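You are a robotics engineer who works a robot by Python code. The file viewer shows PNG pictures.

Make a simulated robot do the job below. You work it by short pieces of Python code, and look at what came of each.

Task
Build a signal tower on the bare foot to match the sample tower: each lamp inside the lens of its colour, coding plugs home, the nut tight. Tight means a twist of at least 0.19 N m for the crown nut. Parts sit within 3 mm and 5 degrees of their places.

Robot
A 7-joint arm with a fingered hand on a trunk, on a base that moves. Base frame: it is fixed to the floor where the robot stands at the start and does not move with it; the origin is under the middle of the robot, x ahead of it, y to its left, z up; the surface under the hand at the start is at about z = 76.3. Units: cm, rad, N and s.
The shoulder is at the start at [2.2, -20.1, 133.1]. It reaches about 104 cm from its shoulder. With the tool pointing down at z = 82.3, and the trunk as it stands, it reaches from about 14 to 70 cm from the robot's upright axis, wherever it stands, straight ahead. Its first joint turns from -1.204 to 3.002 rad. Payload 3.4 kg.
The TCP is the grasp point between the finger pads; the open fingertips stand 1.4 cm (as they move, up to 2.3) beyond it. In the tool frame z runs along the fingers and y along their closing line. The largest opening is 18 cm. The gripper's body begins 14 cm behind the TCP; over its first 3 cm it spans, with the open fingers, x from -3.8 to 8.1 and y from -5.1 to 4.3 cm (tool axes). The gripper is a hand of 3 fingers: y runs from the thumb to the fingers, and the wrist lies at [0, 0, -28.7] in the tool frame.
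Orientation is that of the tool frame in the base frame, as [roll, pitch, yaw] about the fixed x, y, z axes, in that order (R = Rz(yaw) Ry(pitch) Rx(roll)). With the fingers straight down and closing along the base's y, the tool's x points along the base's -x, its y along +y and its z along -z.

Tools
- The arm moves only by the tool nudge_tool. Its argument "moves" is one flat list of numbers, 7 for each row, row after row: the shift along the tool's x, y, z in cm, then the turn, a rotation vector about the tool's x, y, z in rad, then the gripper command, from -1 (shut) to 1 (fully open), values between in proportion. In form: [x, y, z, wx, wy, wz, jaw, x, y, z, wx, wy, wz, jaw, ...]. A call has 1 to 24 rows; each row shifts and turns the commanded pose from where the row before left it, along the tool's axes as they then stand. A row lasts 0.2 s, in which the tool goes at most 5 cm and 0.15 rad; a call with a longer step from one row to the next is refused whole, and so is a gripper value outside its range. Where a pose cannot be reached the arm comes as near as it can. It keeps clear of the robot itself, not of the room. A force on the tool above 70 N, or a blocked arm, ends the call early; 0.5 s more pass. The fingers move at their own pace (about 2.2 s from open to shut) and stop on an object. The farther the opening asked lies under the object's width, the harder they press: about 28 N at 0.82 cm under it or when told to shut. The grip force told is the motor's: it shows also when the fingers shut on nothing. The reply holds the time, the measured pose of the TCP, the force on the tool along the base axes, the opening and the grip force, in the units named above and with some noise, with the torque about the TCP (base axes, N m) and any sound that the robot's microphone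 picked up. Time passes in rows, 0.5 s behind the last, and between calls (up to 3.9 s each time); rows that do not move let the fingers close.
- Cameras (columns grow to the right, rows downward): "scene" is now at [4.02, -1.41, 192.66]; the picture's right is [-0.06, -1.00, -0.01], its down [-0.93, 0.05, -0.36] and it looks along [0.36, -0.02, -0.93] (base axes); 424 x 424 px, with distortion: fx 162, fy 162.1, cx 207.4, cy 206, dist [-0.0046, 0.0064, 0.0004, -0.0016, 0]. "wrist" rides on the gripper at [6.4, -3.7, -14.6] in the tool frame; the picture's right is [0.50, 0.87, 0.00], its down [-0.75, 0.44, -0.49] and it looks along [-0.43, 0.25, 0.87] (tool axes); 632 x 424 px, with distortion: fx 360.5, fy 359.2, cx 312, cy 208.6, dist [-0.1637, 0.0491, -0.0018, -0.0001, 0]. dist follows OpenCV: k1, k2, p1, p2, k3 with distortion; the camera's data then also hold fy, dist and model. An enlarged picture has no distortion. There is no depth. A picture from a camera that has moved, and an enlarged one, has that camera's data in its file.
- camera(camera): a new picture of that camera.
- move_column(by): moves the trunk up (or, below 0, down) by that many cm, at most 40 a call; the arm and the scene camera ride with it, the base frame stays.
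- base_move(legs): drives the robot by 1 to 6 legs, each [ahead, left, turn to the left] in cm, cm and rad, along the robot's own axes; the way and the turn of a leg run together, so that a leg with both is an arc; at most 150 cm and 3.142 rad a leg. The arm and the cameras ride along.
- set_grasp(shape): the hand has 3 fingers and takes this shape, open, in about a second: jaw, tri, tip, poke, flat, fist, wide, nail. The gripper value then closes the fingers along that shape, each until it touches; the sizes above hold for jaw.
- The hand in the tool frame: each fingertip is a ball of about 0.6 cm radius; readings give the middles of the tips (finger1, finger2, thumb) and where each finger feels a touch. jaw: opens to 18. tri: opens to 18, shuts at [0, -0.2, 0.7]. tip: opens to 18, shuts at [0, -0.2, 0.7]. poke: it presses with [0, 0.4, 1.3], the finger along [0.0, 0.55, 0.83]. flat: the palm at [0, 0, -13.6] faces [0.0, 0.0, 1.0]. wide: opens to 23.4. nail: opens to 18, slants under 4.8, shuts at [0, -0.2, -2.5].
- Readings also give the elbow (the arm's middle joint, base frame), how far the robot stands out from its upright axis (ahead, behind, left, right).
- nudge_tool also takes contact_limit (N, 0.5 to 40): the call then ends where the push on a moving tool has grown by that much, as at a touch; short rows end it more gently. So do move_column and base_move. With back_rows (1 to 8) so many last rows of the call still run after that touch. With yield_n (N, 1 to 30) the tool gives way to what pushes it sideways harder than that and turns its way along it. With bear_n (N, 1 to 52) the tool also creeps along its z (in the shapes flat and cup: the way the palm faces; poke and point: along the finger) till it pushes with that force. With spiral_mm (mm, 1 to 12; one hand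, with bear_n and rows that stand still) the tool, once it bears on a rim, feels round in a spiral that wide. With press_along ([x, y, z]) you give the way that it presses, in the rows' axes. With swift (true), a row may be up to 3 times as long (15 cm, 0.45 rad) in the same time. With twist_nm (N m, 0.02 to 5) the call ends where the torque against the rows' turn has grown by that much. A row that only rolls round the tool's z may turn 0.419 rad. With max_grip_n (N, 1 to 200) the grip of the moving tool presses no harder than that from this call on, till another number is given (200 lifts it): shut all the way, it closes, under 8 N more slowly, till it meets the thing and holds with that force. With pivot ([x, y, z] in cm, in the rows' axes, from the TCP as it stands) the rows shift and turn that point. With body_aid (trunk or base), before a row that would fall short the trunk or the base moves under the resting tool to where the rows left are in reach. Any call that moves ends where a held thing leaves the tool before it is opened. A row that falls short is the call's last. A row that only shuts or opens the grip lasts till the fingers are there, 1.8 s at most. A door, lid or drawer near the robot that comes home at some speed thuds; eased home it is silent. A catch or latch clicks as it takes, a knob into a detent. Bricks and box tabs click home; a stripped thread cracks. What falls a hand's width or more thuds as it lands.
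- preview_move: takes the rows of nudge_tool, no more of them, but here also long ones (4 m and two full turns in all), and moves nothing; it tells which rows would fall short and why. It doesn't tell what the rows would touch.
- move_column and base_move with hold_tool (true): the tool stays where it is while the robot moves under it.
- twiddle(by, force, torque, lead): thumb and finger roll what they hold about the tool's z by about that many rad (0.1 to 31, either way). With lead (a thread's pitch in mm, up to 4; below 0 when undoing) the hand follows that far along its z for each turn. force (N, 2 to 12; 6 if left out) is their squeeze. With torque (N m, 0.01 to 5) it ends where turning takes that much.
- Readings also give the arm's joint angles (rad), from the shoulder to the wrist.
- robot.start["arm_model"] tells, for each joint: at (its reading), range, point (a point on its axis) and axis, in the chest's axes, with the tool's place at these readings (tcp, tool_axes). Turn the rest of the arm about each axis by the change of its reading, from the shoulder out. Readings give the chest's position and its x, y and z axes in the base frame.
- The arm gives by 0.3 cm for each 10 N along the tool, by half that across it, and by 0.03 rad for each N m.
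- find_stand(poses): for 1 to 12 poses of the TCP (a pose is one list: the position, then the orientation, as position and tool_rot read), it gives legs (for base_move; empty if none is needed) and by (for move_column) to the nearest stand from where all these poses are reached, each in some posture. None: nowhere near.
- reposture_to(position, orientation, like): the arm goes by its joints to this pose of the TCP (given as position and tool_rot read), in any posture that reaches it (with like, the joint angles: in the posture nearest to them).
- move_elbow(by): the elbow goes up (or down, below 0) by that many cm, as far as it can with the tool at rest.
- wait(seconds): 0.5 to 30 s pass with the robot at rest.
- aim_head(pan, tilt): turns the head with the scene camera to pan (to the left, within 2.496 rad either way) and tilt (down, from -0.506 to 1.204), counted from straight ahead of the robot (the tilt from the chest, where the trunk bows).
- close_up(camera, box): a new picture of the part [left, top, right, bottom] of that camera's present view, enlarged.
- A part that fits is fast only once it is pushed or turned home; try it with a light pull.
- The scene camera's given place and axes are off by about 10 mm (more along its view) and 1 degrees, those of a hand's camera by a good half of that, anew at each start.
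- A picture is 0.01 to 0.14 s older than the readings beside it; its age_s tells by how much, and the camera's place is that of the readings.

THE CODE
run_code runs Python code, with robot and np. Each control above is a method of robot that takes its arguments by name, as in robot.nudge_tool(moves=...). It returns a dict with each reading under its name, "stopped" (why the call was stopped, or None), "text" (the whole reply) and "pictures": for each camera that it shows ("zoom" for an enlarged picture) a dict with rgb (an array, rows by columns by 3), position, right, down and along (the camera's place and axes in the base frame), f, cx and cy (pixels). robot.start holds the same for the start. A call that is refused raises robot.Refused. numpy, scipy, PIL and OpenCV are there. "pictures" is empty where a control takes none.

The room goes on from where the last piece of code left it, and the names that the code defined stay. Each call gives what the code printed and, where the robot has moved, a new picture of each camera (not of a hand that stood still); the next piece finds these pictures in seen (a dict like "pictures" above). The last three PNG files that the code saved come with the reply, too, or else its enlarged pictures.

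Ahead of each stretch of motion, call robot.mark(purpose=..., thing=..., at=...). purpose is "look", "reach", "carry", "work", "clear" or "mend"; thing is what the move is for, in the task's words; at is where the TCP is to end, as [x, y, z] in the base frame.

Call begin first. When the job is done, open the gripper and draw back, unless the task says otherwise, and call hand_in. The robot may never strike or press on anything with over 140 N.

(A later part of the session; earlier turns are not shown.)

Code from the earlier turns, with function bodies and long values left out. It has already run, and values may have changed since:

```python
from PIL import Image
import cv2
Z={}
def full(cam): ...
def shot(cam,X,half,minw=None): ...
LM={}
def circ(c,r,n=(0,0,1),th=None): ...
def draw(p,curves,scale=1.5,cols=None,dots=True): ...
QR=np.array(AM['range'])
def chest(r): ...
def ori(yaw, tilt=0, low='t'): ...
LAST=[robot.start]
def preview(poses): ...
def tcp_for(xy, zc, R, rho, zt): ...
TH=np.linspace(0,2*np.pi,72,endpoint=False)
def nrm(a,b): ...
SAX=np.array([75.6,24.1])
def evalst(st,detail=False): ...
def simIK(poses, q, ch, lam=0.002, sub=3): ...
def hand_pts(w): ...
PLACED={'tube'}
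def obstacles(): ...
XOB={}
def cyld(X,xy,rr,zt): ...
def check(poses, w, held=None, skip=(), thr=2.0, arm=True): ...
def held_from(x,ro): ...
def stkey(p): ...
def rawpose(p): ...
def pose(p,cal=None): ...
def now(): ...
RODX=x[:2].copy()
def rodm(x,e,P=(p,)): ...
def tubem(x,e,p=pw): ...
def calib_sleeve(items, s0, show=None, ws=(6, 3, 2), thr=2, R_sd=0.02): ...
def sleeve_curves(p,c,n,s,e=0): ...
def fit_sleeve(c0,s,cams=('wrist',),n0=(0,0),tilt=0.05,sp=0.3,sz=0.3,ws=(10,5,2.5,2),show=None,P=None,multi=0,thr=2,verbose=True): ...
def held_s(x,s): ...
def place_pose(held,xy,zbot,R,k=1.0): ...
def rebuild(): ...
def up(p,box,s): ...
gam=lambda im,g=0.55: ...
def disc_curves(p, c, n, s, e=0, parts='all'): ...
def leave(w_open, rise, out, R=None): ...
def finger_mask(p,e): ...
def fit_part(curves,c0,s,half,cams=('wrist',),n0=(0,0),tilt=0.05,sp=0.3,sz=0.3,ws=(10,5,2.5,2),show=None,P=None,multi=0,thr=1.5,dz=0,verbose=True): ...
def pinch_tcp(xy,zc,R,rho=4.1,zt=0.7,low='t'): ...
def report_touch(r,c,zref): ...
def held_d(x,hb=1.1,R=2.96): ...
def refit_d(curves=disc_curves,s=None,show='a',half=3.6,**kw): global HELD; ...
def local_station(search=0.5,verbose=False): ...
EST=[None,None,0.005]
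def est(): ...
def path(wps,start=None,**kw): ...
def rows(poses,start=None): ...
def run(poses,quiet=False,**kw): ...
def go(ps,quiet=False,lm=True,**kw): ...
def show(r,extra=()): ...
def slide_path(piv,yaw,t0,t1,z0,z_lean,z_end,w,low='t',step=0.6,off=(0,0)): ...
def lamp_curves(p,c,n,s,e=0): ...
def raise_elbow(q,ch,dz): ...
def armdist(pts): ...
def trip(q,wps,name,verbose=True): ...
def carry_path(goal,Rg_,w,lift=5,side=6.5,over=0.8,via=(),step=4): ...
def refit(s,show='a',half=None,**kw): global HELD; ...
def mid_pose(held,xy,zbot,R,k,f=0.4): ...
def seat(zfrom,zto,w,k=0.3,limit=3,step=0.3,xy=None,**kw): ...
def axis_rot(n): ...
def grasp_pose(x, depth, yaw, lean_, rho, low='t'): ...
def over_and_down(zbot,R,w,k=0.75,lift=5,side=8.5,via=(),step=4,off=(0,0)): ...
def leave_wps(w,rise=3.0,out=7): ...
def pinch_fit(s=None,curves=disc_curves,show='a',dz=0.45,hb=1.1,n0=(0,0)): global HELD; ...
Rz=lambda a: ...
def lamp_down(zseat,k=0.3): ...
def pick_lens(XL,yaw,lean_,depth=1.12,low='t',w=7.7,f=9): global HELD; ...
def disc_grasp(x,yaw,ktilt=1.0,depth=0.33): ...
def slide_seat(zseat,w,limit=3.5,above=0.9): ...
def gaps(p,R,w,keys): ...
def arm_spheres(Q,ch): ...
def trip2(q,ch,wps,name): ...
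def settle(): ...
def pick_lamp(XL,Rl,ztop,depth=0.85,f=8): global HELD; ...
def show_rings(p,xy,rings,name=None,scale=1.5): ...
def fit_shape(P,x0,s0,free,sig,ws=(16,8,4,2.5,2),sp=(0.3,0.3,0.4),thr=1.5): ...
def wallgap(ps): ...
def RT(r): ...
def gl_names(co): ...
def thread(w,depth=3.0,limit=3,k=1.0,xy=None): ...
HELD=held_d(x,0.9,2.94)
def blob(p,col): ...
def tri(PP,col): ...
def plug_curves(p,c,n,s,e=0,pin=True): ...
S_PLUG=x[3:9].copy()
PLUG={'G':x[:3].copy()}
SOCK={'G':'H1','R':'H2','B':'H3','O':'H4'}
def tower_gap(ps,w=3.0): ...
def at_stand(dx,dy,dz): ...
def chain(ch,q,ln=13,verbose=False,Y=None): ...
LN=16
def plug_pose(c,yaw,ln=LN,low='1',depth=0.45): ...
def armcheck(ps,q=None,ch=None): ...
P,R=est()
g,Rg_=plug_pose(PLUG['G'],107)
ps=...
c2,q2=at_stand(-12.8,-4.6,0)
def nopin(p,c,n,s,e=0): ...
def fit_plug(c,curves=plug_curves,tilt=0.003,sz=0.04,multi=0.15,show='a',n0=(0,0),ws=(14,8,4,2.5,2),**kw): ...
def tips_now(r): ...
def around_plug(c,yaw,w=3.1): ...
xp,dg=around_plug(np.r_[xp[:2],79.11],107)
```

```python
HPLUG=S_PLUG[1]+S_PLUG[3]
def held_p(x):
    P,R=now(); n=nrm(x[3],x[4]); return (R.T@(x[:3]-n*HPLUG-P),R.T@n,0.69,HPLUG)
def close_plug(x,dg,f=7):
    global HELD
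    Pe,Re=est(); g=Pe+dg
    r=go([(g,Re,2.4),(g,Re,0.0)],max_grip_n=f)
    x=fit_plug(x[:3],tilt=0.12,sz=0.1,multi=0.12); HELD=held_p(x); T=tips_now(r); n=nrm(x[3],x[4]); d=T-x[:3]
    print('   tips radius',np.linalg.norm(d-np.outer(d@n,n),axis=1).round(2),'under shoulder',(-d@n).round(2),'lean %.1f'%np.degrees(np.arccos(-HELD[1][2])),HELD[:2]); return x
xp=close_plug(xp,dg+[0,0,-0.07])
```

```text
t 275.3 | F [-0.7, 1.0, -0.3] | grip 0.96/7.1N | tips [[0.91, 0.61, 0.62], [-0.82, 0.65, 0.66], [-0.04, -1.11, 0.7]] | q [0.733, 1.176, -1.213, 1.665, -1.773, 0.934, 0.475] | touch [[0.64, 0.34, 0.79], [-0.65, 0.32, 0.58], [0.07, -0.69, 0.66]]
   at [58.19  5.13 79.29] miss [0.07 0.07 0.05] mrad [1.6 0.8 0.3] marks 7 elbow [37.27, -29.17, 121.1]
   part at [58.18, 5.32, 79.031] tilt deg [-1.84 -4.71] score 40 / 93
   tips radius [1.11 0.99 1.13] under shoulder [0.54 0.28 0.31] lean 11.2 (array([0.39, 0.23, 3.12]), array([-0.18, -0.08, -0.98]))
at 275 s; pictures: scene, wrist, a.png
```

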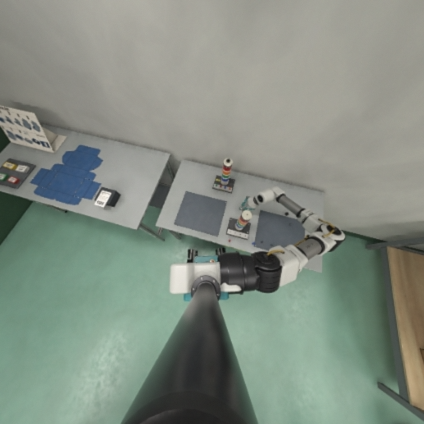

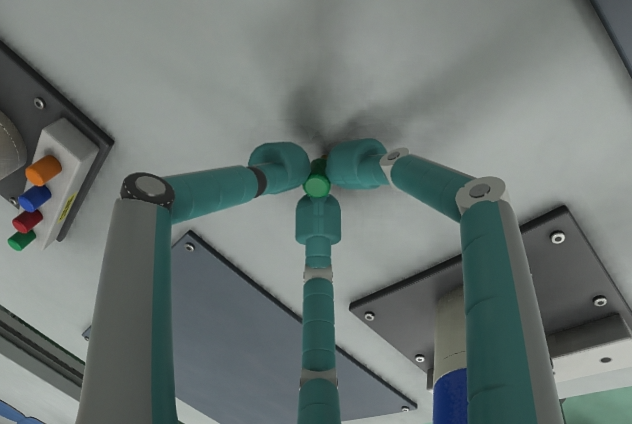

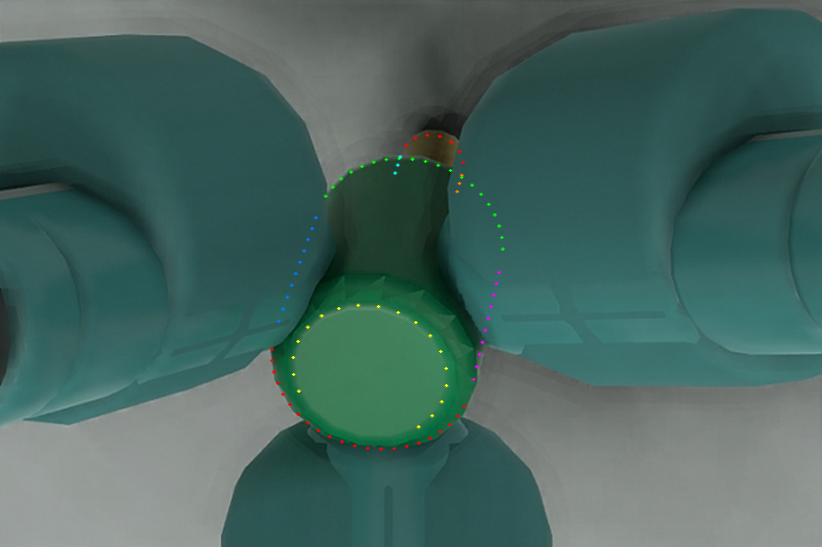

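```python
PLACED.add('plugG')
Pn,Rn=est()
ps=path([(Pn+[0,0,3.5],Rn,0),(np.array([55,-7.5,86.]),Rz(-12)@Rn,0)],step=4,blend=2)
check(ps,1.0,HELD,arm=False); q=armcheck(ps)
robot.mark(purpose='carry',thing='green coding plug',at=[37.1,9.4,80.9])
r=go(ps,max_grip_n=7)
def refit_p(show='a',**kw):
    global HELD
    P,R=now(); c=P+R@(HELD[0]+HELD[1]*HELD[3]); n=R@HELD[1]
    x=fit_plug(c,n0=n[:2]/n[2],show=show,**{**dict(tilt=0.1,sz=0.05,multi=0.06,ws=(10,6,3,2)),**kw}); HELD=held_p(x); b=P+R@HELD[0]
    print('   pin tip',np.round(b,3).tolist(),'in tool',HELD[0],HELD[1],'lean %.1f'%np.degrees(np.arccos(-HELD[1][2]))); return x
x=refit_p()
if not r['stopped']:
    r=robot.base_move(legs=[[-13.6,0,0]]); show(r); print(r['robot x, y, heading']); settle()
    x=refit_p('b')
```

```text
clearances under 2.0: {} 
arm: q [ 0.65  1.57 -1.21  1.83 -1.56  0.78  0.46] elbow [ 29. -36. 132.] gap tower 5.1 sample 24.0 err 0.0 margin 0.68 j4
t 277.0 | F [-0.7, -0.2, 0.0] | grip 0.97/7.2N | tips [[0.91, 0.61, 0.62], [-0.82, 0.65, 0.66], [-0.04, -1.11, 0.7]] | q [0.641, 1.564, -1.187, 1.852, -1.583, 0.803, 0.494] | touch [[0.59, 0.35, 0.82], [-0.58, 0.28, 0.66], [-0.03, -0.73, 0.81]]
   at [55.03 -7.49 86.06] miss [0.03 0.01 0.06] mrad [-1.9  4.1  1.3] marks 9 elbow [29.3, -36.19, 131.5]
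   part at [55.064, -7.329, 85.8] tilt deg [-2.61 -4.07] score 40 / 93
   pin tip [55.195, -7.126, 82.937] in tool [0.41 0.23 3.12] [-0.18 -0.08 -0.98] lean 11.2
t 278.8 | F [-0.9, 0.7, 0.3] | grip 0.97/7.0N | tips [[0.91, 0.61, 0.62], [-0.9, 0.47, 0.69], [-0.04, -1.11, 0.7]] | q [0.639, 1.567, -1.19, 1.855, -1.585, 0.791, 0.494] | touch [[0.58, 0.43, 0.81], [-0.62, 0.29, 0.66], [-0.02, -0.74, 0.71]]
[-8.13, 12.77, 0.347]
   at [ 42.1  -12.19  86.02] marks 6
   part at [42.137, -12.012, 85.747] tilt deg [-2.69 -4.47] score 39 / 93
   pin tip [42.272, -11.789, 82.885] in tool [0.38 0.24 3.13] [-0.17 -0.09 -0.98] lean 11.0
at 279 s; pictures: scene, wrist, a.png, b.png
```

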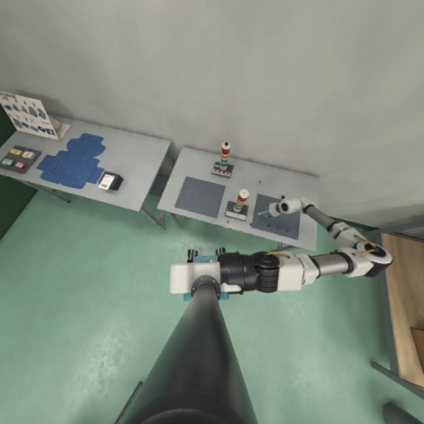

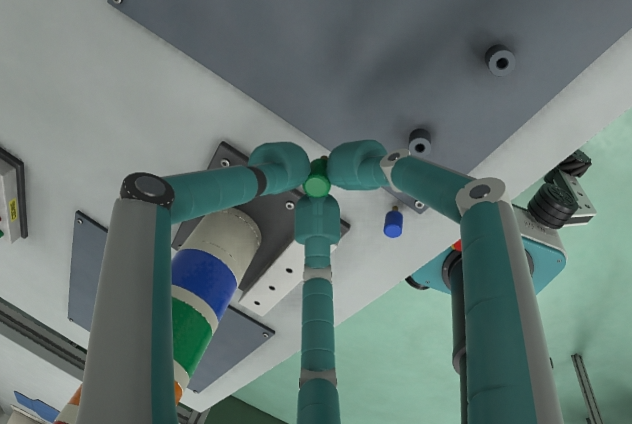

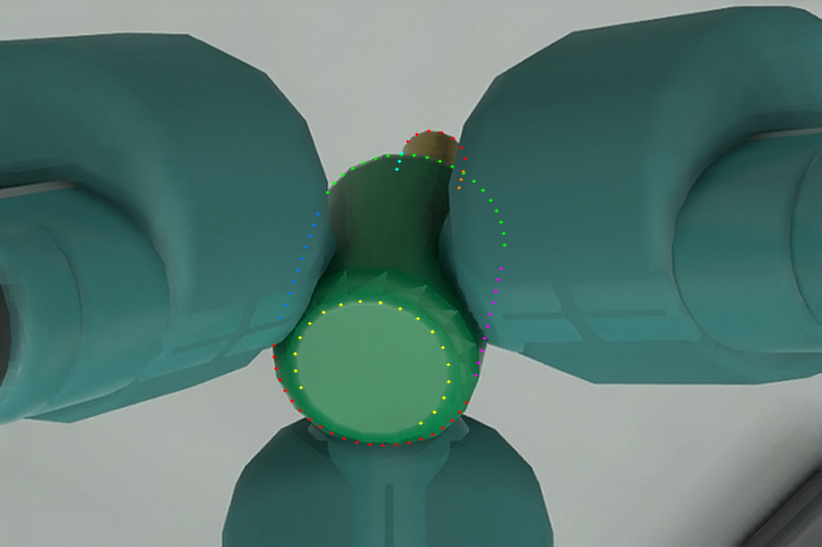

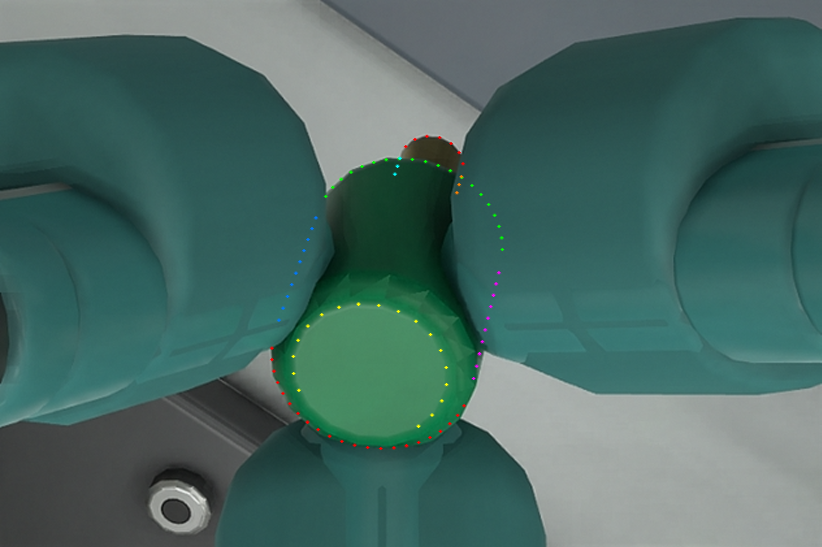

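```python
Pn,Rn=est(); H1=LM['H1']
for yaw,k in ((12,1.0),(12,0.6),(8,0.6)):
    goal,R1=place_pose(HELD,H1[:2],H1[2]+0.55,ori(yaw,16,'1'),k)
    ps=path([(np.array([35,-8,86.]),ori(65,16,'1'),0),(np.array([32.5,1,85.5]),ori(35,16,'1'),0),(goal+[-2.5,-0.3,2.0],R1,0),(goal+[0,0,0.9],R1,0),(goal,R1,0)],step=4,blend=2)
    full_=ps+[(goal-[0,0,1.8],R1,0)]
    print(yaw,k,'lean %.1f'%np.degrees(np.arccos(-R1[2,2])),'hand gap %.1f'%tower_gap(full_,1.0),'open %.1f'%tower_gap(full_[-1:],2.6)); check(full_,1.0,HELD,arm=False,thr=1.5,skip=['block%d'%i for i in range(12)]); armcheck(full_)
preview(full_)
```

```text
12 1.0 lean 11.0 hand gap 2.5 open 2.1
clearances under 1.5: {} 
arm: q [ 0.69  0.84 -1.11  1.97 -2.37  1.56  2.71] elbow [ 27. -25. 113.] gap tower 0.4 sample 31.1 err 0.0 margin 0.20 j4
12 0.6 lean 13.0 hand gap 2.7 open 2.3
clearances under 1.5: {} 
arm: q [ 0.69  0.83 -1.12  1.99 -2.41  1.59  2.73] elbow [ 27. -24. 112.] gap tower 1.1 sample 31.8 err 0.0 margin 0.20 j4
8 0.6 lean 13.0 hand gap 2.8 open 2.5
clearances under 1.5: {} 
arm: q [ 0.68  0.81 -1.11  1.98 -2.42  1.61  2.79] elbow [ 27. -24. 112.] gap tower 1.0 sample 31.5 err 0.0 margin 0.19 j7
15 rows: every row is in reach | fingertips at the last pose, as now bent (base frame): [[36.2, 9.9, 80.0], [37.9, 10.1, 80.4], [37.3, 8.4, 80.4]]
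at 279 s; pictures: scene, wrist
```

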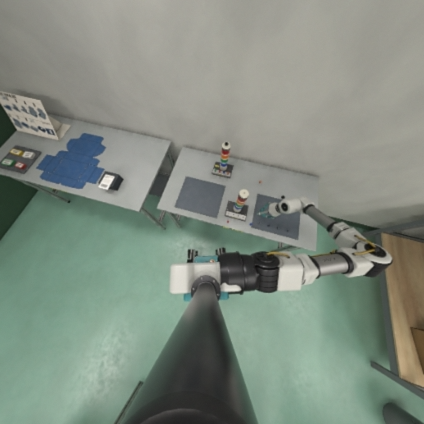

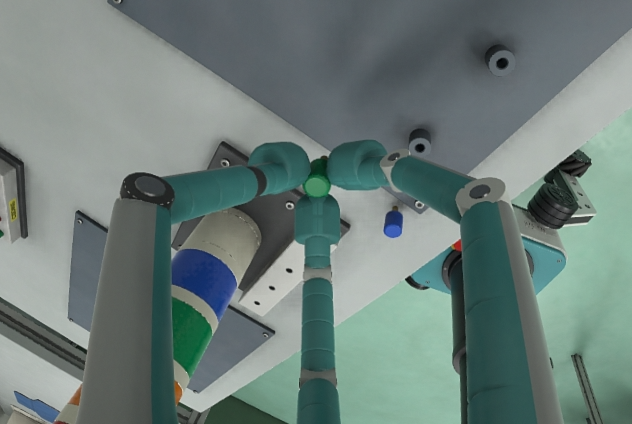

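```python
goal,R1=place_pose(HELD,H1[:2],H1[2]+0.6,ori(14,16,'1'),0.7)
ps=path([(np.array([35,-8,86.]),ori(65,16,'1'),0),(np.array([32.5,1,85.5]),ori(35,16,'1'),0),(goal+[-2.5,-0.3,2.0],R1,0),(goal+[0,0,0.9],R1,0),(goal,R1,0)],step=4,blend=2)
r=go(ps,max_grip_n=7)
x=refit_p()
def sock_view(h,name='b'):
    P,R=now(); b=P+R@HELD[0]; p=shot('wrist',LM[h]+[0,0,0.6],1.6,minw=40)
    Image.fromarray(draw(p,[circ(LM[h],0.3,th=TH[::3]),circ(b,0.243,R@HELD[1],TH[::3]),LM[h]],1.3)).save(name+'.png')
    print('   pin off the socket',(b-LM[h]).round(3)); return p
p=sock_view('H1')
Z['plugR_w']=shot('wrist',PLUG['R']-[0,0,1],2.0,minw=40)
full('scene'); p=shot('scene',[39,5,104],14,minw=30); Image.fromarray(cv2.resize(p['rgb'],None,fx=1.6,fy=1.6)).save('c.png')
```

```text
t 281.9 | F [-0.6, 0.7, -0.6] | grip 1.1/7.4N | tips [[1.01, 0.54, 0.68], [-0.9, 0.47, 0.69], [-0.04, -1.11, 0.7]] | q [0.696, 0.836, -1.089, 2.03, -2.389, 1.625, 2.7] | touch [[0.5, 0.45, 0.74], [-0.54, 0.27, 0.63], [0.12, -0.65, 0.75]]
   at [36.99  9.35 82.66] miss [ 0.05 -0.07 -0.09] mrad [-2.6 -4.5  3.5] marks 6 elbow [27.64, -24.12, 112.98]
   part at [37.08, 9.327, 82.398] tilt deg [-4.24 -0.06] score 39 / 93
   pin tip [37.292, 9.33, 79.532] in tool [0.32 0.24 3.12] [-0.12 -0.09 -0.99] lean 8.8
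   pin off the socket [ 0.12 -0.05  0.54]
at 282 s; pictures: scene, wrist, a.png, b.png, c.png
```

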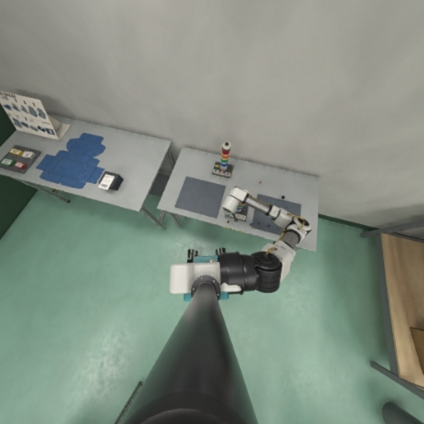

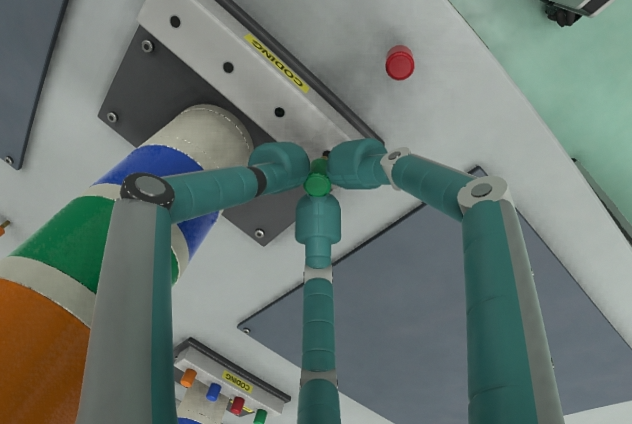

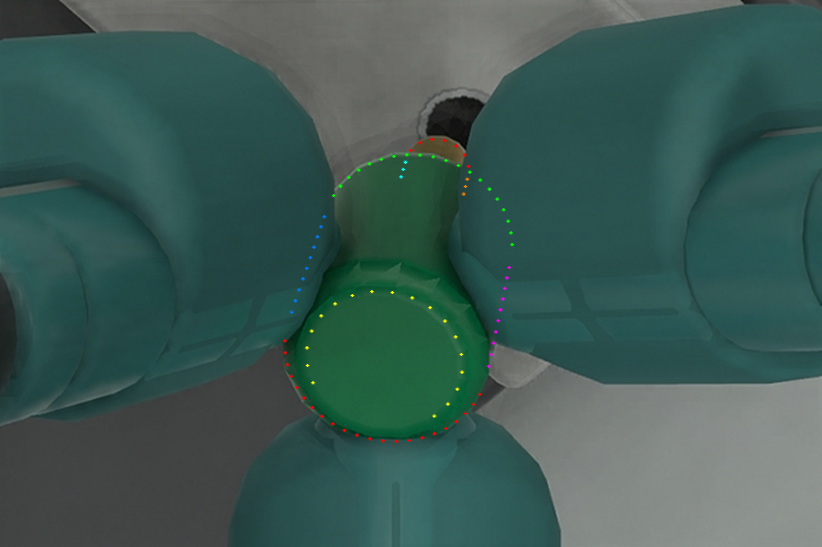

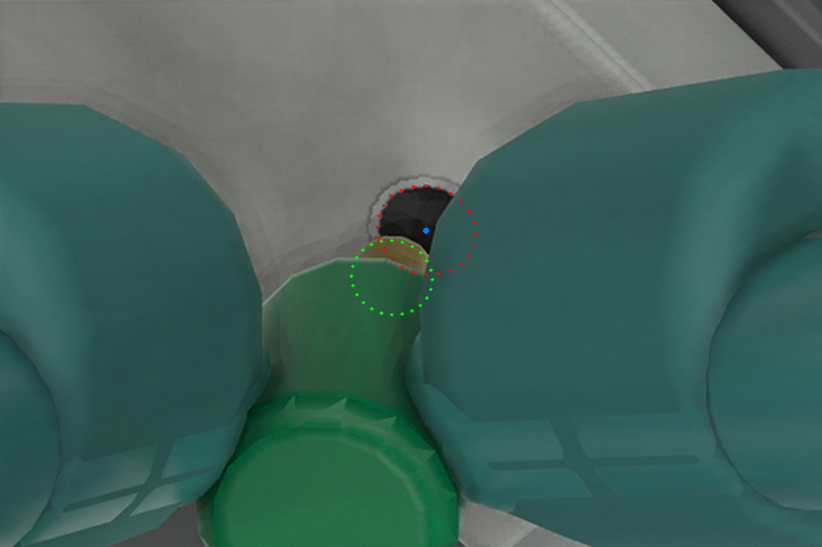

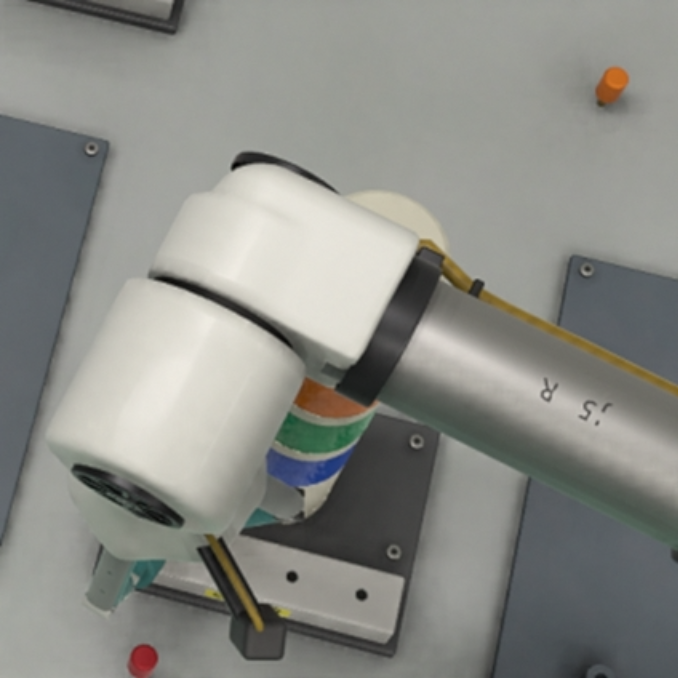

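```python
Pn,Rn=est()
g1,R1=place_pose(HELD,H1[:2],H1[2]+0.18,Rn,0.75)
ps=path([(g1,R1,0)],step=0.5,astep=0.04,ease=False); armcheck(ps+[(g1-[0,0,1.5],R1,0)])
r=go(ps,contact_limit=3)
x=refit_p(); p=sock_view('H1')
```

```text
arm: q [ 0.68  0.84 -1.09  1.95 -2.34  1.57  2.64] elbow [ 27. -24. 113.] gap tower 0.0 sample 30.4 err 0.0 margin 0.33 j7
t 282.8 | F [-0.5, -0.1, 0.1] | grip 1.1/7.1N | tips [[1.01, 0.54, 0.68], [-0.9, 0.47, 0.69], [-0.04, -1.11, 0.7]] | q [0.702, 0.829, -1.075, 1.977, -2.328, 1.618, 2.658] | touch [[0.63, 0.46, 0.77], [-0.44, 0.28, 0.64], [0.18, -0.68, 0.71]]
   at [37.11  9.38 82.3 ] miss [ 0.06 -0.02 -0.02] mrad [ 0.3  1.7 -2.3] marks 6 elbow [27.69, -24.21, 112.97]
   part at [37.119, 9.326, 82.142] tilt deg [-0.63  0.19] score 36 / 93
   pin tip [37.15, 9.316, 79.268] in tool [0.39 0.21 3.  ] [-0.13 -0.09 -0.99] lean 9.0
   pin off the socket [-0.03 -0.07  0.28]
at 283 s; pictures: scene, wrist, a.png, b.png
```

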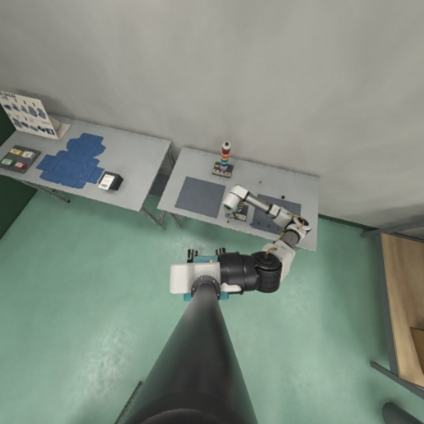

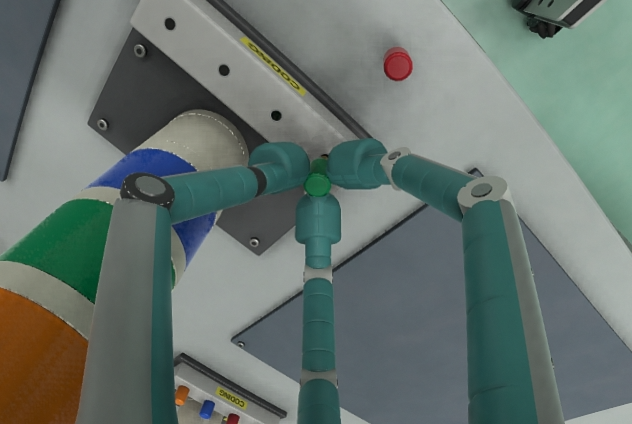

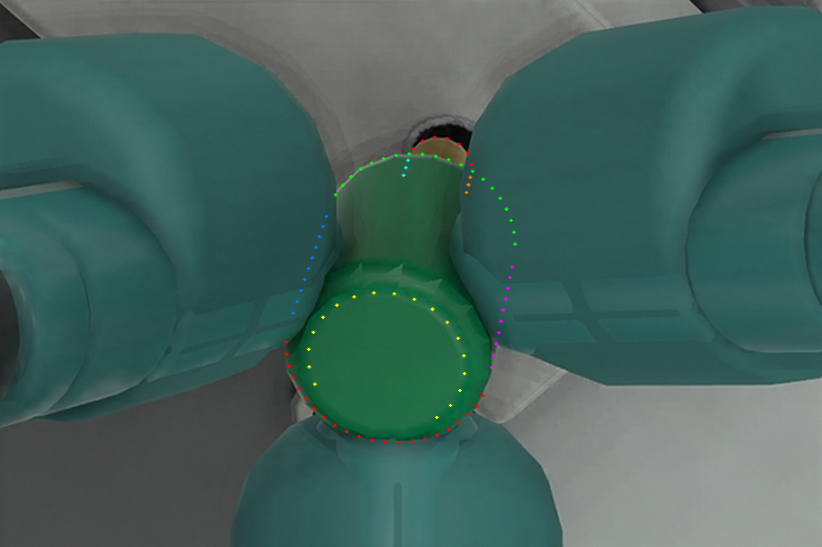

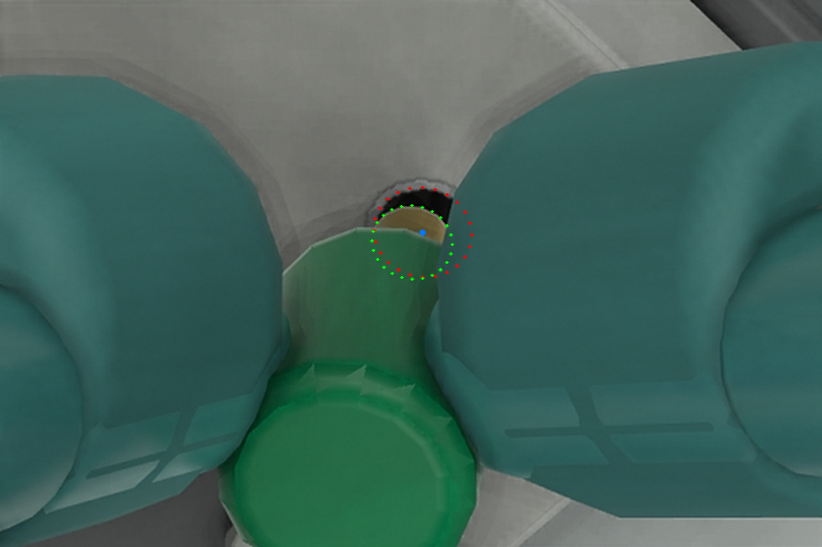

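```python
robot.mark(purpose='work',thing='green coding plug',at=[37.1,9.4,80.8])
Pn,Rn=est(); P,R=now()
p1=Pn+[0.0,0.03,-0.15]
ps=[(p1,Rn,0)]+path([(p1-[0,0,1.65],Rn,0)],start=(p1,Rn),step=0.2,ease=False)
r=go(ps,contact_limit=5)
x=refit_p(sz=0.15); print('shoulder over block',x[2]-H1[2]); print(tips_now(r).round(2))
```

```text
STOP stopped in row 9: the force on the tool changed by as much as was aske | t 285.1 | F [1.2, 0.0, -0.5] | grip 1.14/6.8N | tips [[0.88, 0.66, 0.61], [-0.94, 0.52, 0.62], [-0.04, -1.11, 0.7]] | q [0.702, 0.826, -1.1, 1.962, -2.339, 1.593, 2.663] | touch [[0.63, 0.3, 0.69], [-0.58, 0.31, 0.62], [0.08, -0.76, 0.73]]
   at [37.02  9.46 81.3 ] miss [-0.06  0.04 -0.  ] mrad [ 0.5  1.1 -0.9] marks 6 elbow [27.85, -23.75, 112.78]
   part at [37.023, 9.381, 81.221] tilt deg [-3.29  0.33] score 35 / 93
   pin tip [37.188, 9.365, 78.352] in tool [0.27 0.14 2.94] [-0.09 -0.07 -0.99] lean 6.5
shoulder over block 2.2274451638913177
[[36.12  9.84 80.51]
 [37.89 10.16 80.77]
 [37.43  8.35 80.71]]
at 285 s; pictures: scene, wrist, a.png
```

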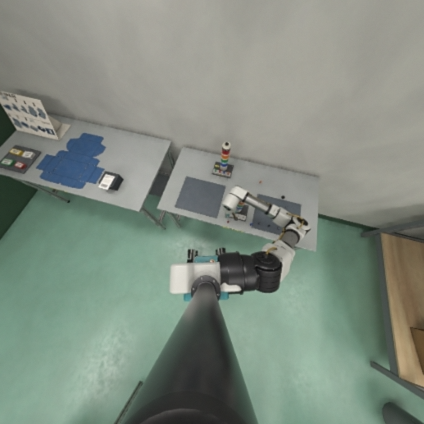

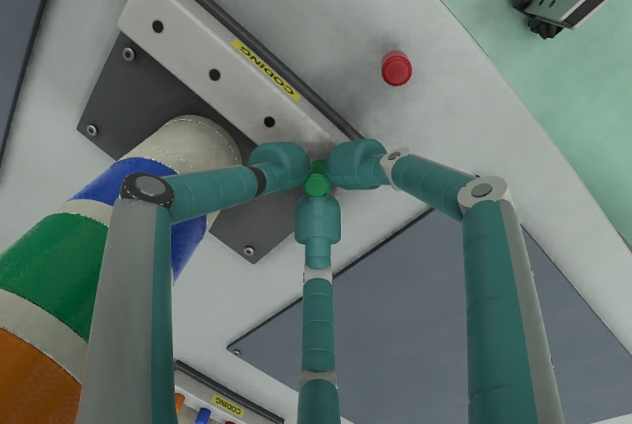

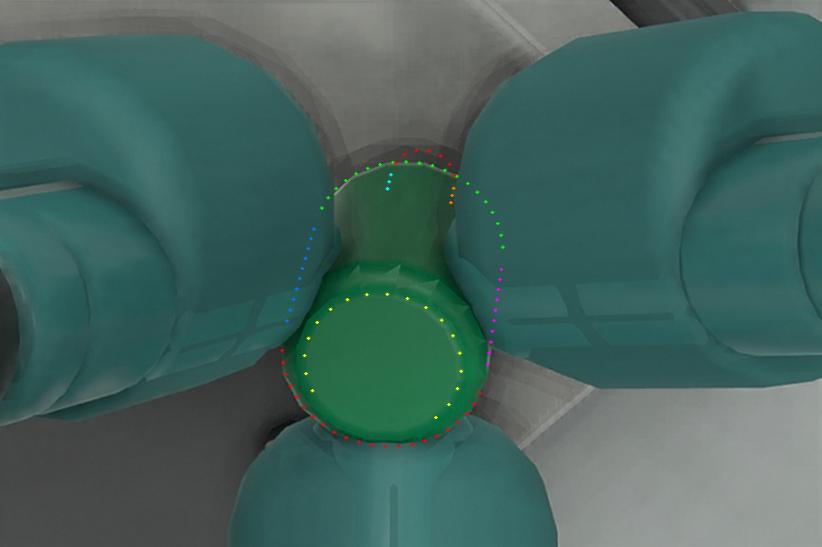

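```python
Pn,Rn=est()
p1=Pn+[0.08,-0.02,0]
ps=[(p1,Rn,0)]+path([(p1-[0,0,0.9],Rn,0)],start=(p1,Rn),step=0.13,ease=False)
r=go(ps,contact_limit=12,max_grip_n=14)
x=refit_p(sz=0.15,curves=nopin); print('shoulder over block',x[2]-H1[2]); print(tips_now(r).round(2))
```

```text
t 287.3 | F [0.5, 1.6, 8.2] | grip 1.18/13.7N | tips [[0.88, 0.66, 0.61], [-0.94, 0.52, 0.62], [-0.03, -1.1, 0.71]] | q [0.693, 0.826, -1.101, 1.951, -2.346, 1.578, 2.658] | touch [[0.55, 0.41, 0.69], [-0.57, 0.29, 0.6], [0.05, -0.76, 0.6]]
   at [37.07  9.41 80.75] miss [-0.06  0.    0.36] mrad [ 2.5 -1.8 -0.3] marks 6 elbow [27.66, -24.09, 112.25]
   part at [37.031, 9.338, 80.863] tilt deg [-3.36 -1.24] score 31 / 80
   pin tip [37.2, 9.399, 77.995] in tool [0.28 0.21 2.74] [-0.08 -0.1  -0.99] lean 7.3
shoulder over block 1.8698608183929224
[[36.17  9.8  79.97]
 [37.95 10.12 80.23]
 [37.48  8.32 80.16]]
at 287 s; pictures: scene, wrist, a.png
```

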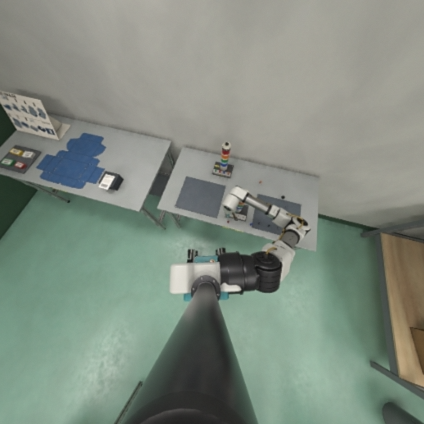

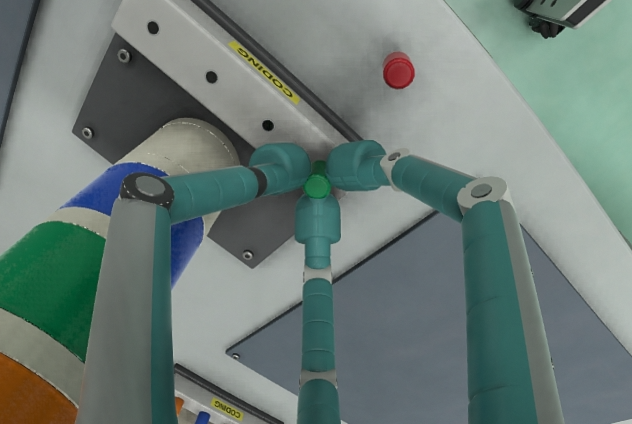

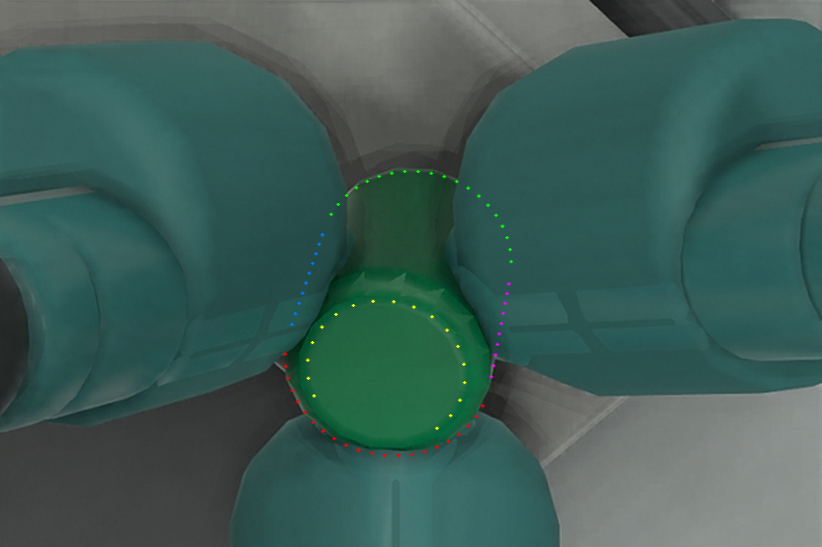

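```python
EST[0]=EST[0].copy(); Pn,Rn=est()
ps=path([(Pn-[0,0,0.3],Rn,0)],step=0.1,ease=False)
r=go(ps,contact_limit=9,max_grip_n=18)
x=refit_p(sz=0.15,curves=nopin); print('shoulder over block',x[2]-H1[2]); print(tips_now(r).round(2)); print(r['text'][-300:])
```

```text
t 288.3 | F [-0.2, 1.8, 10.5] | grip 1.17/18.1N | tips [[0.88, 0.66, 0.61], [-0.87, 0.5, 0.63], [-0.02, -0.96, 0.58]] | q [0.691, 0.826, -1.101, 1.946, -2.347, 1.573, 2.656] | touch [[0.59, 0.45, 0.62], [-0.62, 0.27, 0.65], [-0.06, -0.72, 0.7]] | heard snap
   at [37.12  9.42 80.58] miss [0.   0.   0.38] mrad [ 3.  -1.2 -0.2] marks 6 elbow [27.35, -23.99, 112.43]
   part at [37.054, 9.345, 80.735] tilt deg [-2.71 -0.77] score 32 / 80
   pin tip [37.19, 9.383, 77.864] in tool [0.33 0.19 2.69] [-0.09 -0.09 -0.99] lean 7.5
shoulder over block 1.7411296450523537
[[36.22  9.81 79.79]
 [37.94 10.08 80.04]
 [37.46  8.46 80.1 ]]
9]
trunk travel left (down, up): [-44.0, 10.3]
robot x, y, heading: [-8.13, 12.77, 0.347]
stands out: [48.4, 29.0, 26.6, 55.0]
chest position: [-7.51, 12.08, 133.34]
chest axes: [[0.9403, 0.3402, -0.0073], [-0.3402, 0.9403, 0.0036], [0.0081, -0.0009, 1.0]]
head pan, tilt: [-0.056, 1.201]
heard: snap
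at 288 s; pictures: scene, wrist, a.png
```

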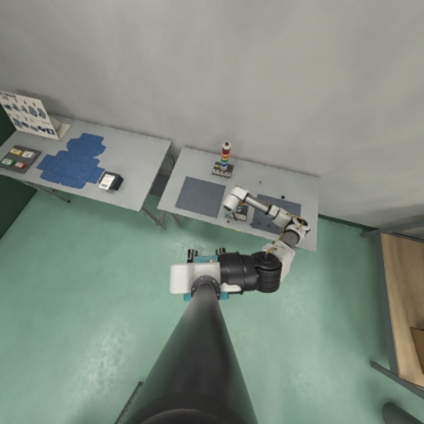

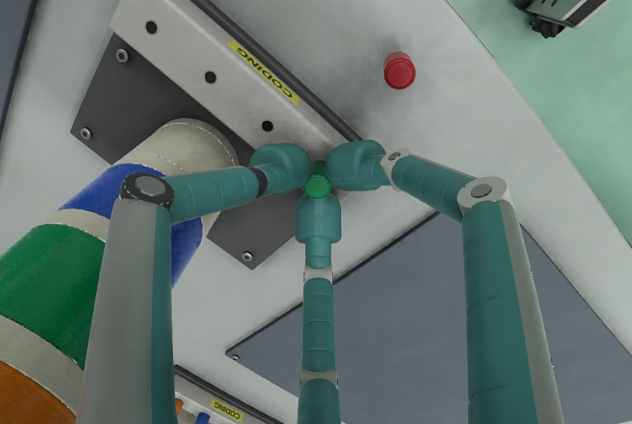

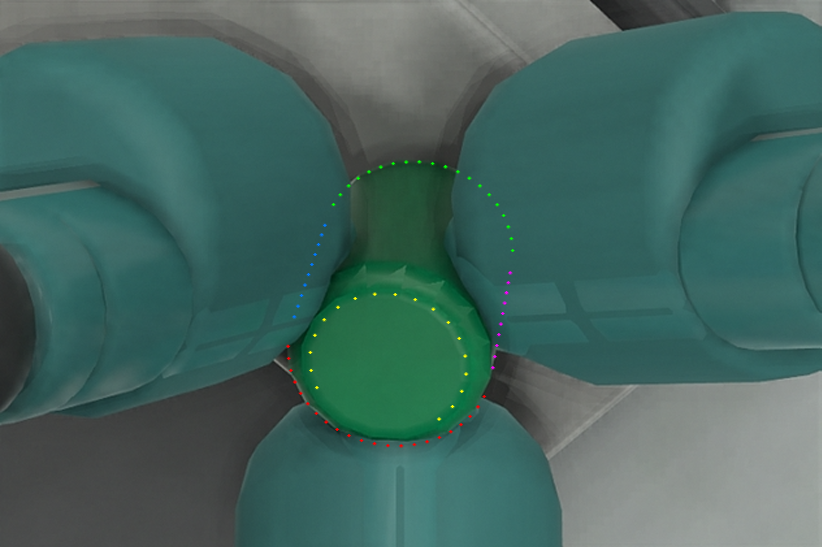

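```python
def release_plug(k,F):
    Pn,Rn=est(); p=Pn+[0,0,0.03*F]
    robot.mark(purpose='clear',thing={'G':'green','R':'red','B':'blue','O':'orange'}[k]+' coding plug',at=[float(v) for v in p+[0,0,3]])
    r=run([(p,Rn,0),(p,Rn,2.9)]); EST[0]+=10; settle()
    h=LM[SOCK[k]]; x=fit_plug(h+[0,0,1.64],curves=nopin,tilt=0.05,sz=0.15); print('shoulder over socket',(x[:3]-h).round(3))
    XOB['plug'+k]=(h[:2],0.7,h[2]+1.8); return x
x=release_plug('G',10.5)
p=shot('wrist',PLUG['R']-[0,0,1],2.0,minw=40); p['ws']=1
xr=fit_plug(PLUG['R'],curves=nopin,sz=0.03,multi=0.2,show='b',P=[p])
```

```text
t 290.1 | F [-0.7, -0.2, 1.0] | grip 2.91/0.1N | tips [[1.85, 1.08, 0.82], [-1.85, 1.12, 0.69], [0.07, -2.13, 0.82]] | q [0.688, 0.824, -1.103, 1.944, -2.351, 1.573, 2.656]
   at [37.04  9.34 80.3 ] marks 6
   part at [37.099, 9.365, 80.684] tilt deg [-2.26 -0.87] score 61 / 80
shoulder over socket [-0.08 -0.02  1.69]
   part at [31.005, 8.259, 79.083] tilt deg [-0.17 -0.03] score 73 / 80
at 290 s; pictures: scene, wrist, a.png, b.png
```

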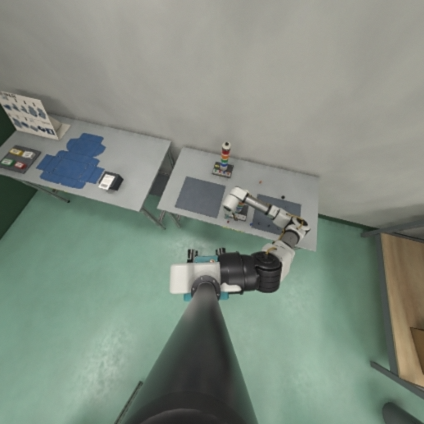

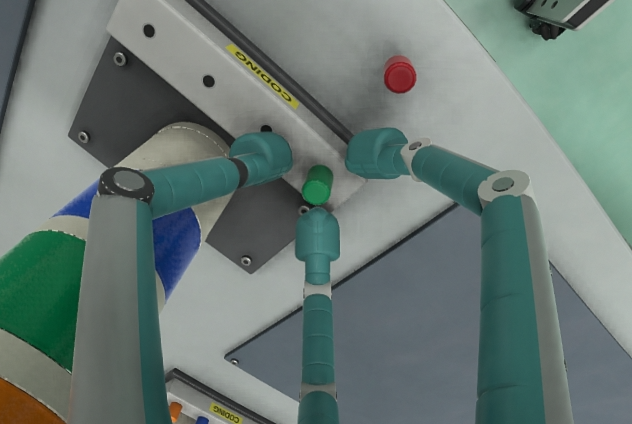

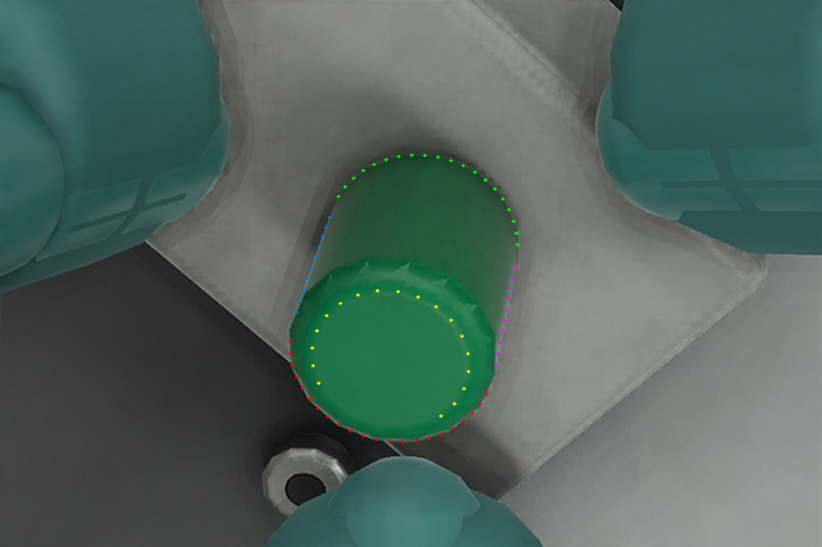

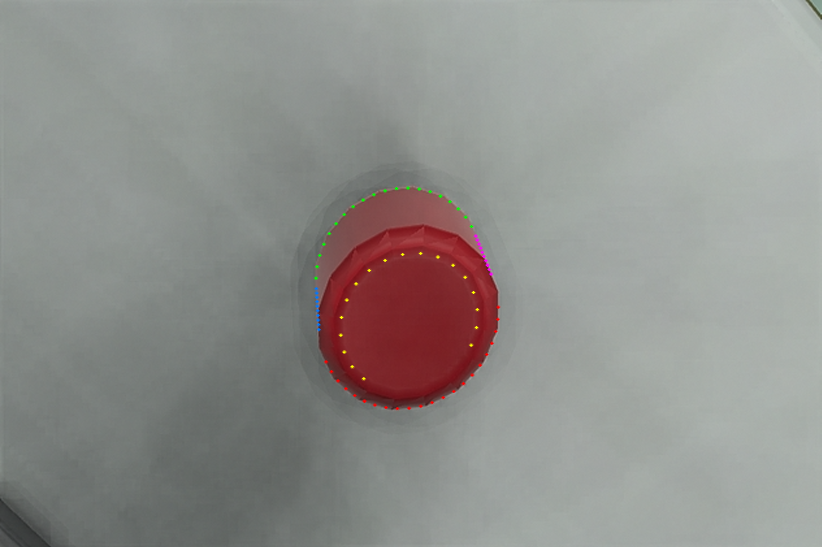

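```python
LN=20
def plug_pose(c,yaw,ln=None,low='1',depth=0.48):
    R=ori(yaw,LN if ln is None else ln,low); return tcp_for(c[:2],c[2]-depth,R,1.2,0.7),R
Pn,Rn=est(); cR=np.r_[xr[:2],79.08]
for yaw in (20,30,40):
    g,Rg_=plug_pose(cR,yaw)
    ps=path([(Pn+[-0.1,0,3.0],Rn,3.0),(g+[0,0,3.6],Rg_,3.1),(g,Rg_,3.1)],step=2.5,blend=1.2)
    check(ps,3.0,arm=False,thr=1.0); armcheck(ps)
preview(ps)
```

```text
clearances under 1.0: {'plugR': '0.7@6', 'block0': '0.1@0', 'block1': '0.1@0', 'block2': '0.2@0', 'block3': '0.1@0', 'block4': '0.1@0', 'block5': '0.2@0', 'block6': '0.8@0', 'plugG': '0.6@1'} 
arm: q [ 0.6   0.85 -1.24  2.19 -2.66  1.62  2.8 ] elbow [ 25. -25. 111.] gap tower 0.6 sample 30.5 err 0.0 margin 0.20 j7
clearances under 1.0: {'plugR': '0.7@6', 'block0': '0.1@0', 'block1': '0.1@0', 'block2': '0.2@0', 'block3': '0.1@0', 'block4': '0.1@0', 'block5': '0.2@0', 'block6': '0.8@0', 'plugG': '0.6@1'} 
arm: q [ 0.61  0.9  -1.26  2.22 -2.66  1.53  2.64] elbow [ 25. -27. 112.] gap tower 0.6 sample 30.5 err 0.0 margin 0.20 j5
clearances under 1.0: {'plugR': '0.7@6', 'block0': '0.1@0', 'block1': '0.1@0', 'block2': '0.2@0', 'block3': '0.1@0', 'block4': '0.1@0', 'block5': '0.2@0', 'block6': '0.8@0', 'plugG': '0.7@1'} 
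arm: q [ 0.61  0.96 -1.27  2.23 -2.65  1.43  2.48] elbow [ 25. -29. 114.] gap tower 0.6 sample 30.5 err 0.0 margin 0.21 j5
8 rows: every row is in reach | fingertips at the last pose, as now bent (base frame): [[29.0, 8.1, 77.9], [31.7, 10.5, 79.1], [32.3, 6.8, 79.0]]
at 290 s; pictures: scene, wrist
```

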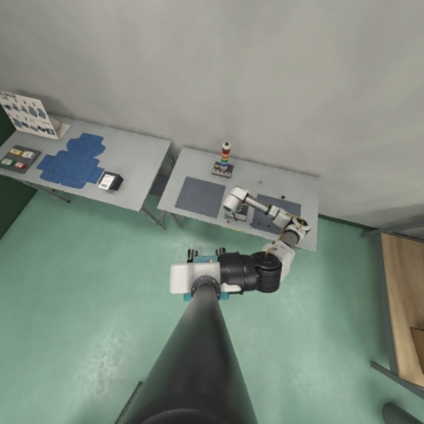

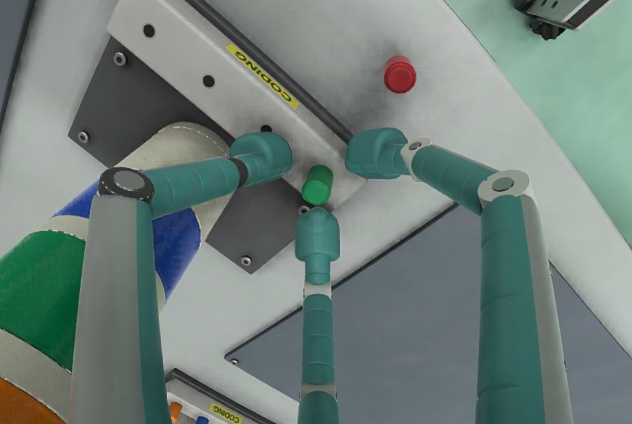

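```python
g,Rg_=plug_pose(cR,26)
ps=path([(Pn+[-0.1,0,3.0],Rn,3.0),(g+[0,0,3.6],Rg_,3.2),(g,Rg_,3.2)],step=2.2,blend=1.2)
robot.mark(purpose='reach',thing='red coding plug',at=[float(v) for v in g])
r=go(ps)
def look_plug(c,yaw,r):
    x=fit_plug(c); g,_=plug_pose(np.r_[x[:2],0.5*(x[2]+c[2])],yaw); P,R=now()
    T=tips_now(r); print('   to go',(g-P).round(3),'tips radius',np.linalg.norm(T[:,:2]-x[:2],axis=1).round(2),'under shoulder',(x[2]-T[:,2]).round(2)); return x,g-P
xp,dg=look_plug(cR,26,r)
```

```text
t 292.1 | F [1.4, -0.9, 0.0] | grip 3.0/0.0N | tips [[1.85, 1.08, 0.82], [-2.03, 1.09, 0.68], [0.01, -2.21, 0.84]] | q [0.614, 0.866, -1.253, 2.211, -2.658, 1.593, 2.716]
   at [30.78  8.33 79.4 ] miss [0.05 0.05 0.15] mrad [ 2.2  3.1 -3.7] marks 5 elbow [25.44, -25.75, 111.77]
   part at [31.014, 8.25, 79.096] tilt deg [-0.24 -0.02] score 75 / 93
   to go [-0.04 -0.06 -0.14] tips radius [1.98 2.32 2.14] under shoulder [ 1.19 -0.08  0.11]
at 292 s; pictures: scene, wrist, a.png
```

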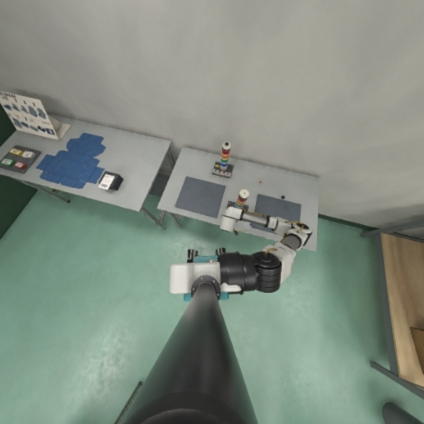

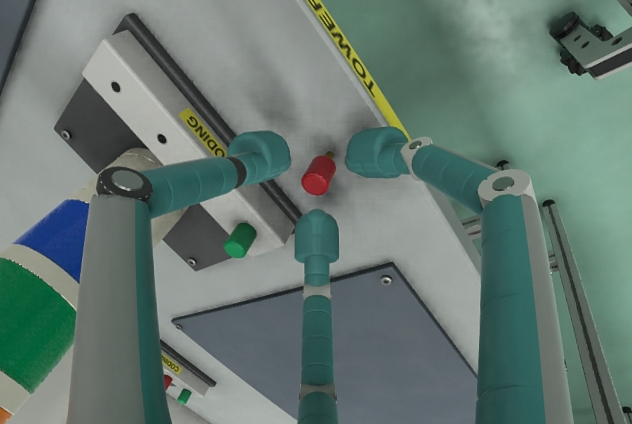

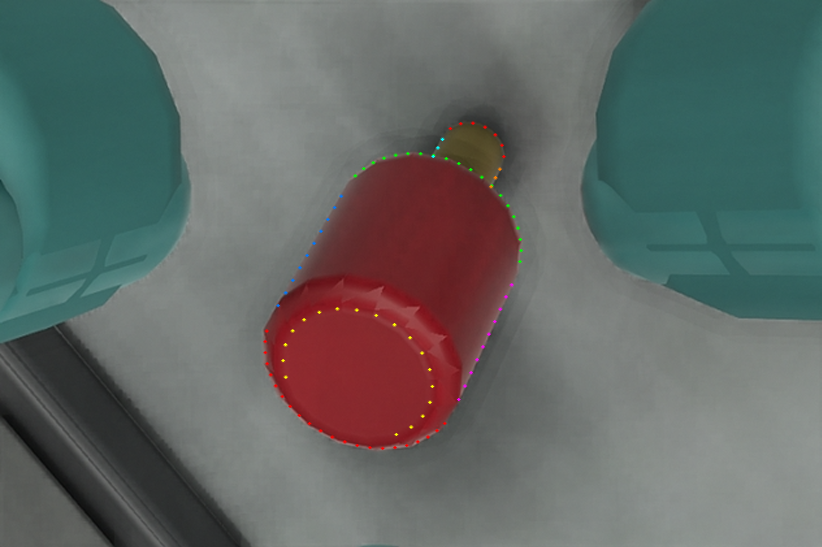

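```python
xp=close_plug(xp,dg+[0,0,-0.05])
PLACED.add('plugR')
Pn,Rn=est(); H2=LM['H2']
for yaw in (14,18):
    goal,R1=place_pose(HELD,H2[:2],H2[2]+0.45,ori(yaw,20,'1'),1.0)
    ps=path([(Pn+[0,0,4.2],Rn,0),(goal+[-0.6,0.2,1.0],R1,0),(goal,R1,0)],step=2.5,blend=1.2)
    full_=ps+[(goal-[0,0,1.8],R1,0)]
    print(yaw,'lean %.1f'%np.degrees(np.arccos(-R1[2,2])),'hand gap %.1f'%tower_gap(full_,1.0),'open %.1f'%tower_gap(full_[-1:],2.9)); check(full_,1.0,HELD,arm=False,thr=1.0,skip=['block%d'%i for i in range(12)]); armcheck(full_)
check(ps,1.0,HELD,arm=False,thr=0.6)
```

```text
t 293.7 | F [-0.1, 0.8, 0.0] | grip 1.13/6.9N | tips [[0.93, 0.52, 0.73], [-1.11, 0.73, 0.75], [-0.04, -1.0, 0.76]] | q [0.609, 0.866, -1.253, 2.21, -2.662, 1.588, 2.717] | touch [[0.52, 0.3, 0.77], [-0.72, 0.46, 0.66], [-0.12, -0.65, 0.6]]
   at [30.72  8.29 79.21] miss [-0.    0.04  0.03] mrad [-0.2  1.4 -2.4] marks 5 elbow [25.44, -25.75, 111.77]
   part at [30.911, 8.495, 79.093] tilt deg [-7.71  2.39] score 34 / 93
   tips radius [1.07 1.15 1.17] under shoulder [0.81 0.44 0.53] lean 12.1 (array([0.35, 0.34, 2.98]), array([-0.2 , -0.08, -0.98]))
14 lean 12.1 hand gap 1.5 open 1.4
clearances under 1.0: {'plugG': '0.8@6'} 
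arm: q [ 0.65  0.97 -1.1   2.03 -2.36  1.46  2.66] elbow [ 26. -29. 115.] gap tower -0.3 sample 33.5 err 0.0 margin 0.23 j5
18 lean 12.1 hand gap 1.6 open 1.5
clearances under 1.0: {'plugG': '0.7@6'} 
arm: q [ 0.66  0.98 -1.12  2.03 -2.35  1.43  2.6 ] elbow [ 26. -29. 115.] gap tower -0.3 sample 33.7 err 0.0 margin 0.23 j5
clearances under 0.6: {'held-block2': '0.5@5', 'held-block3': '0.4@5', 'held-block4': '0.4@5', 'held-block5': '0.4@5', 'held-block6': '0.4@5'}
at 294 s; pictures: scene, wrist, a.png
```

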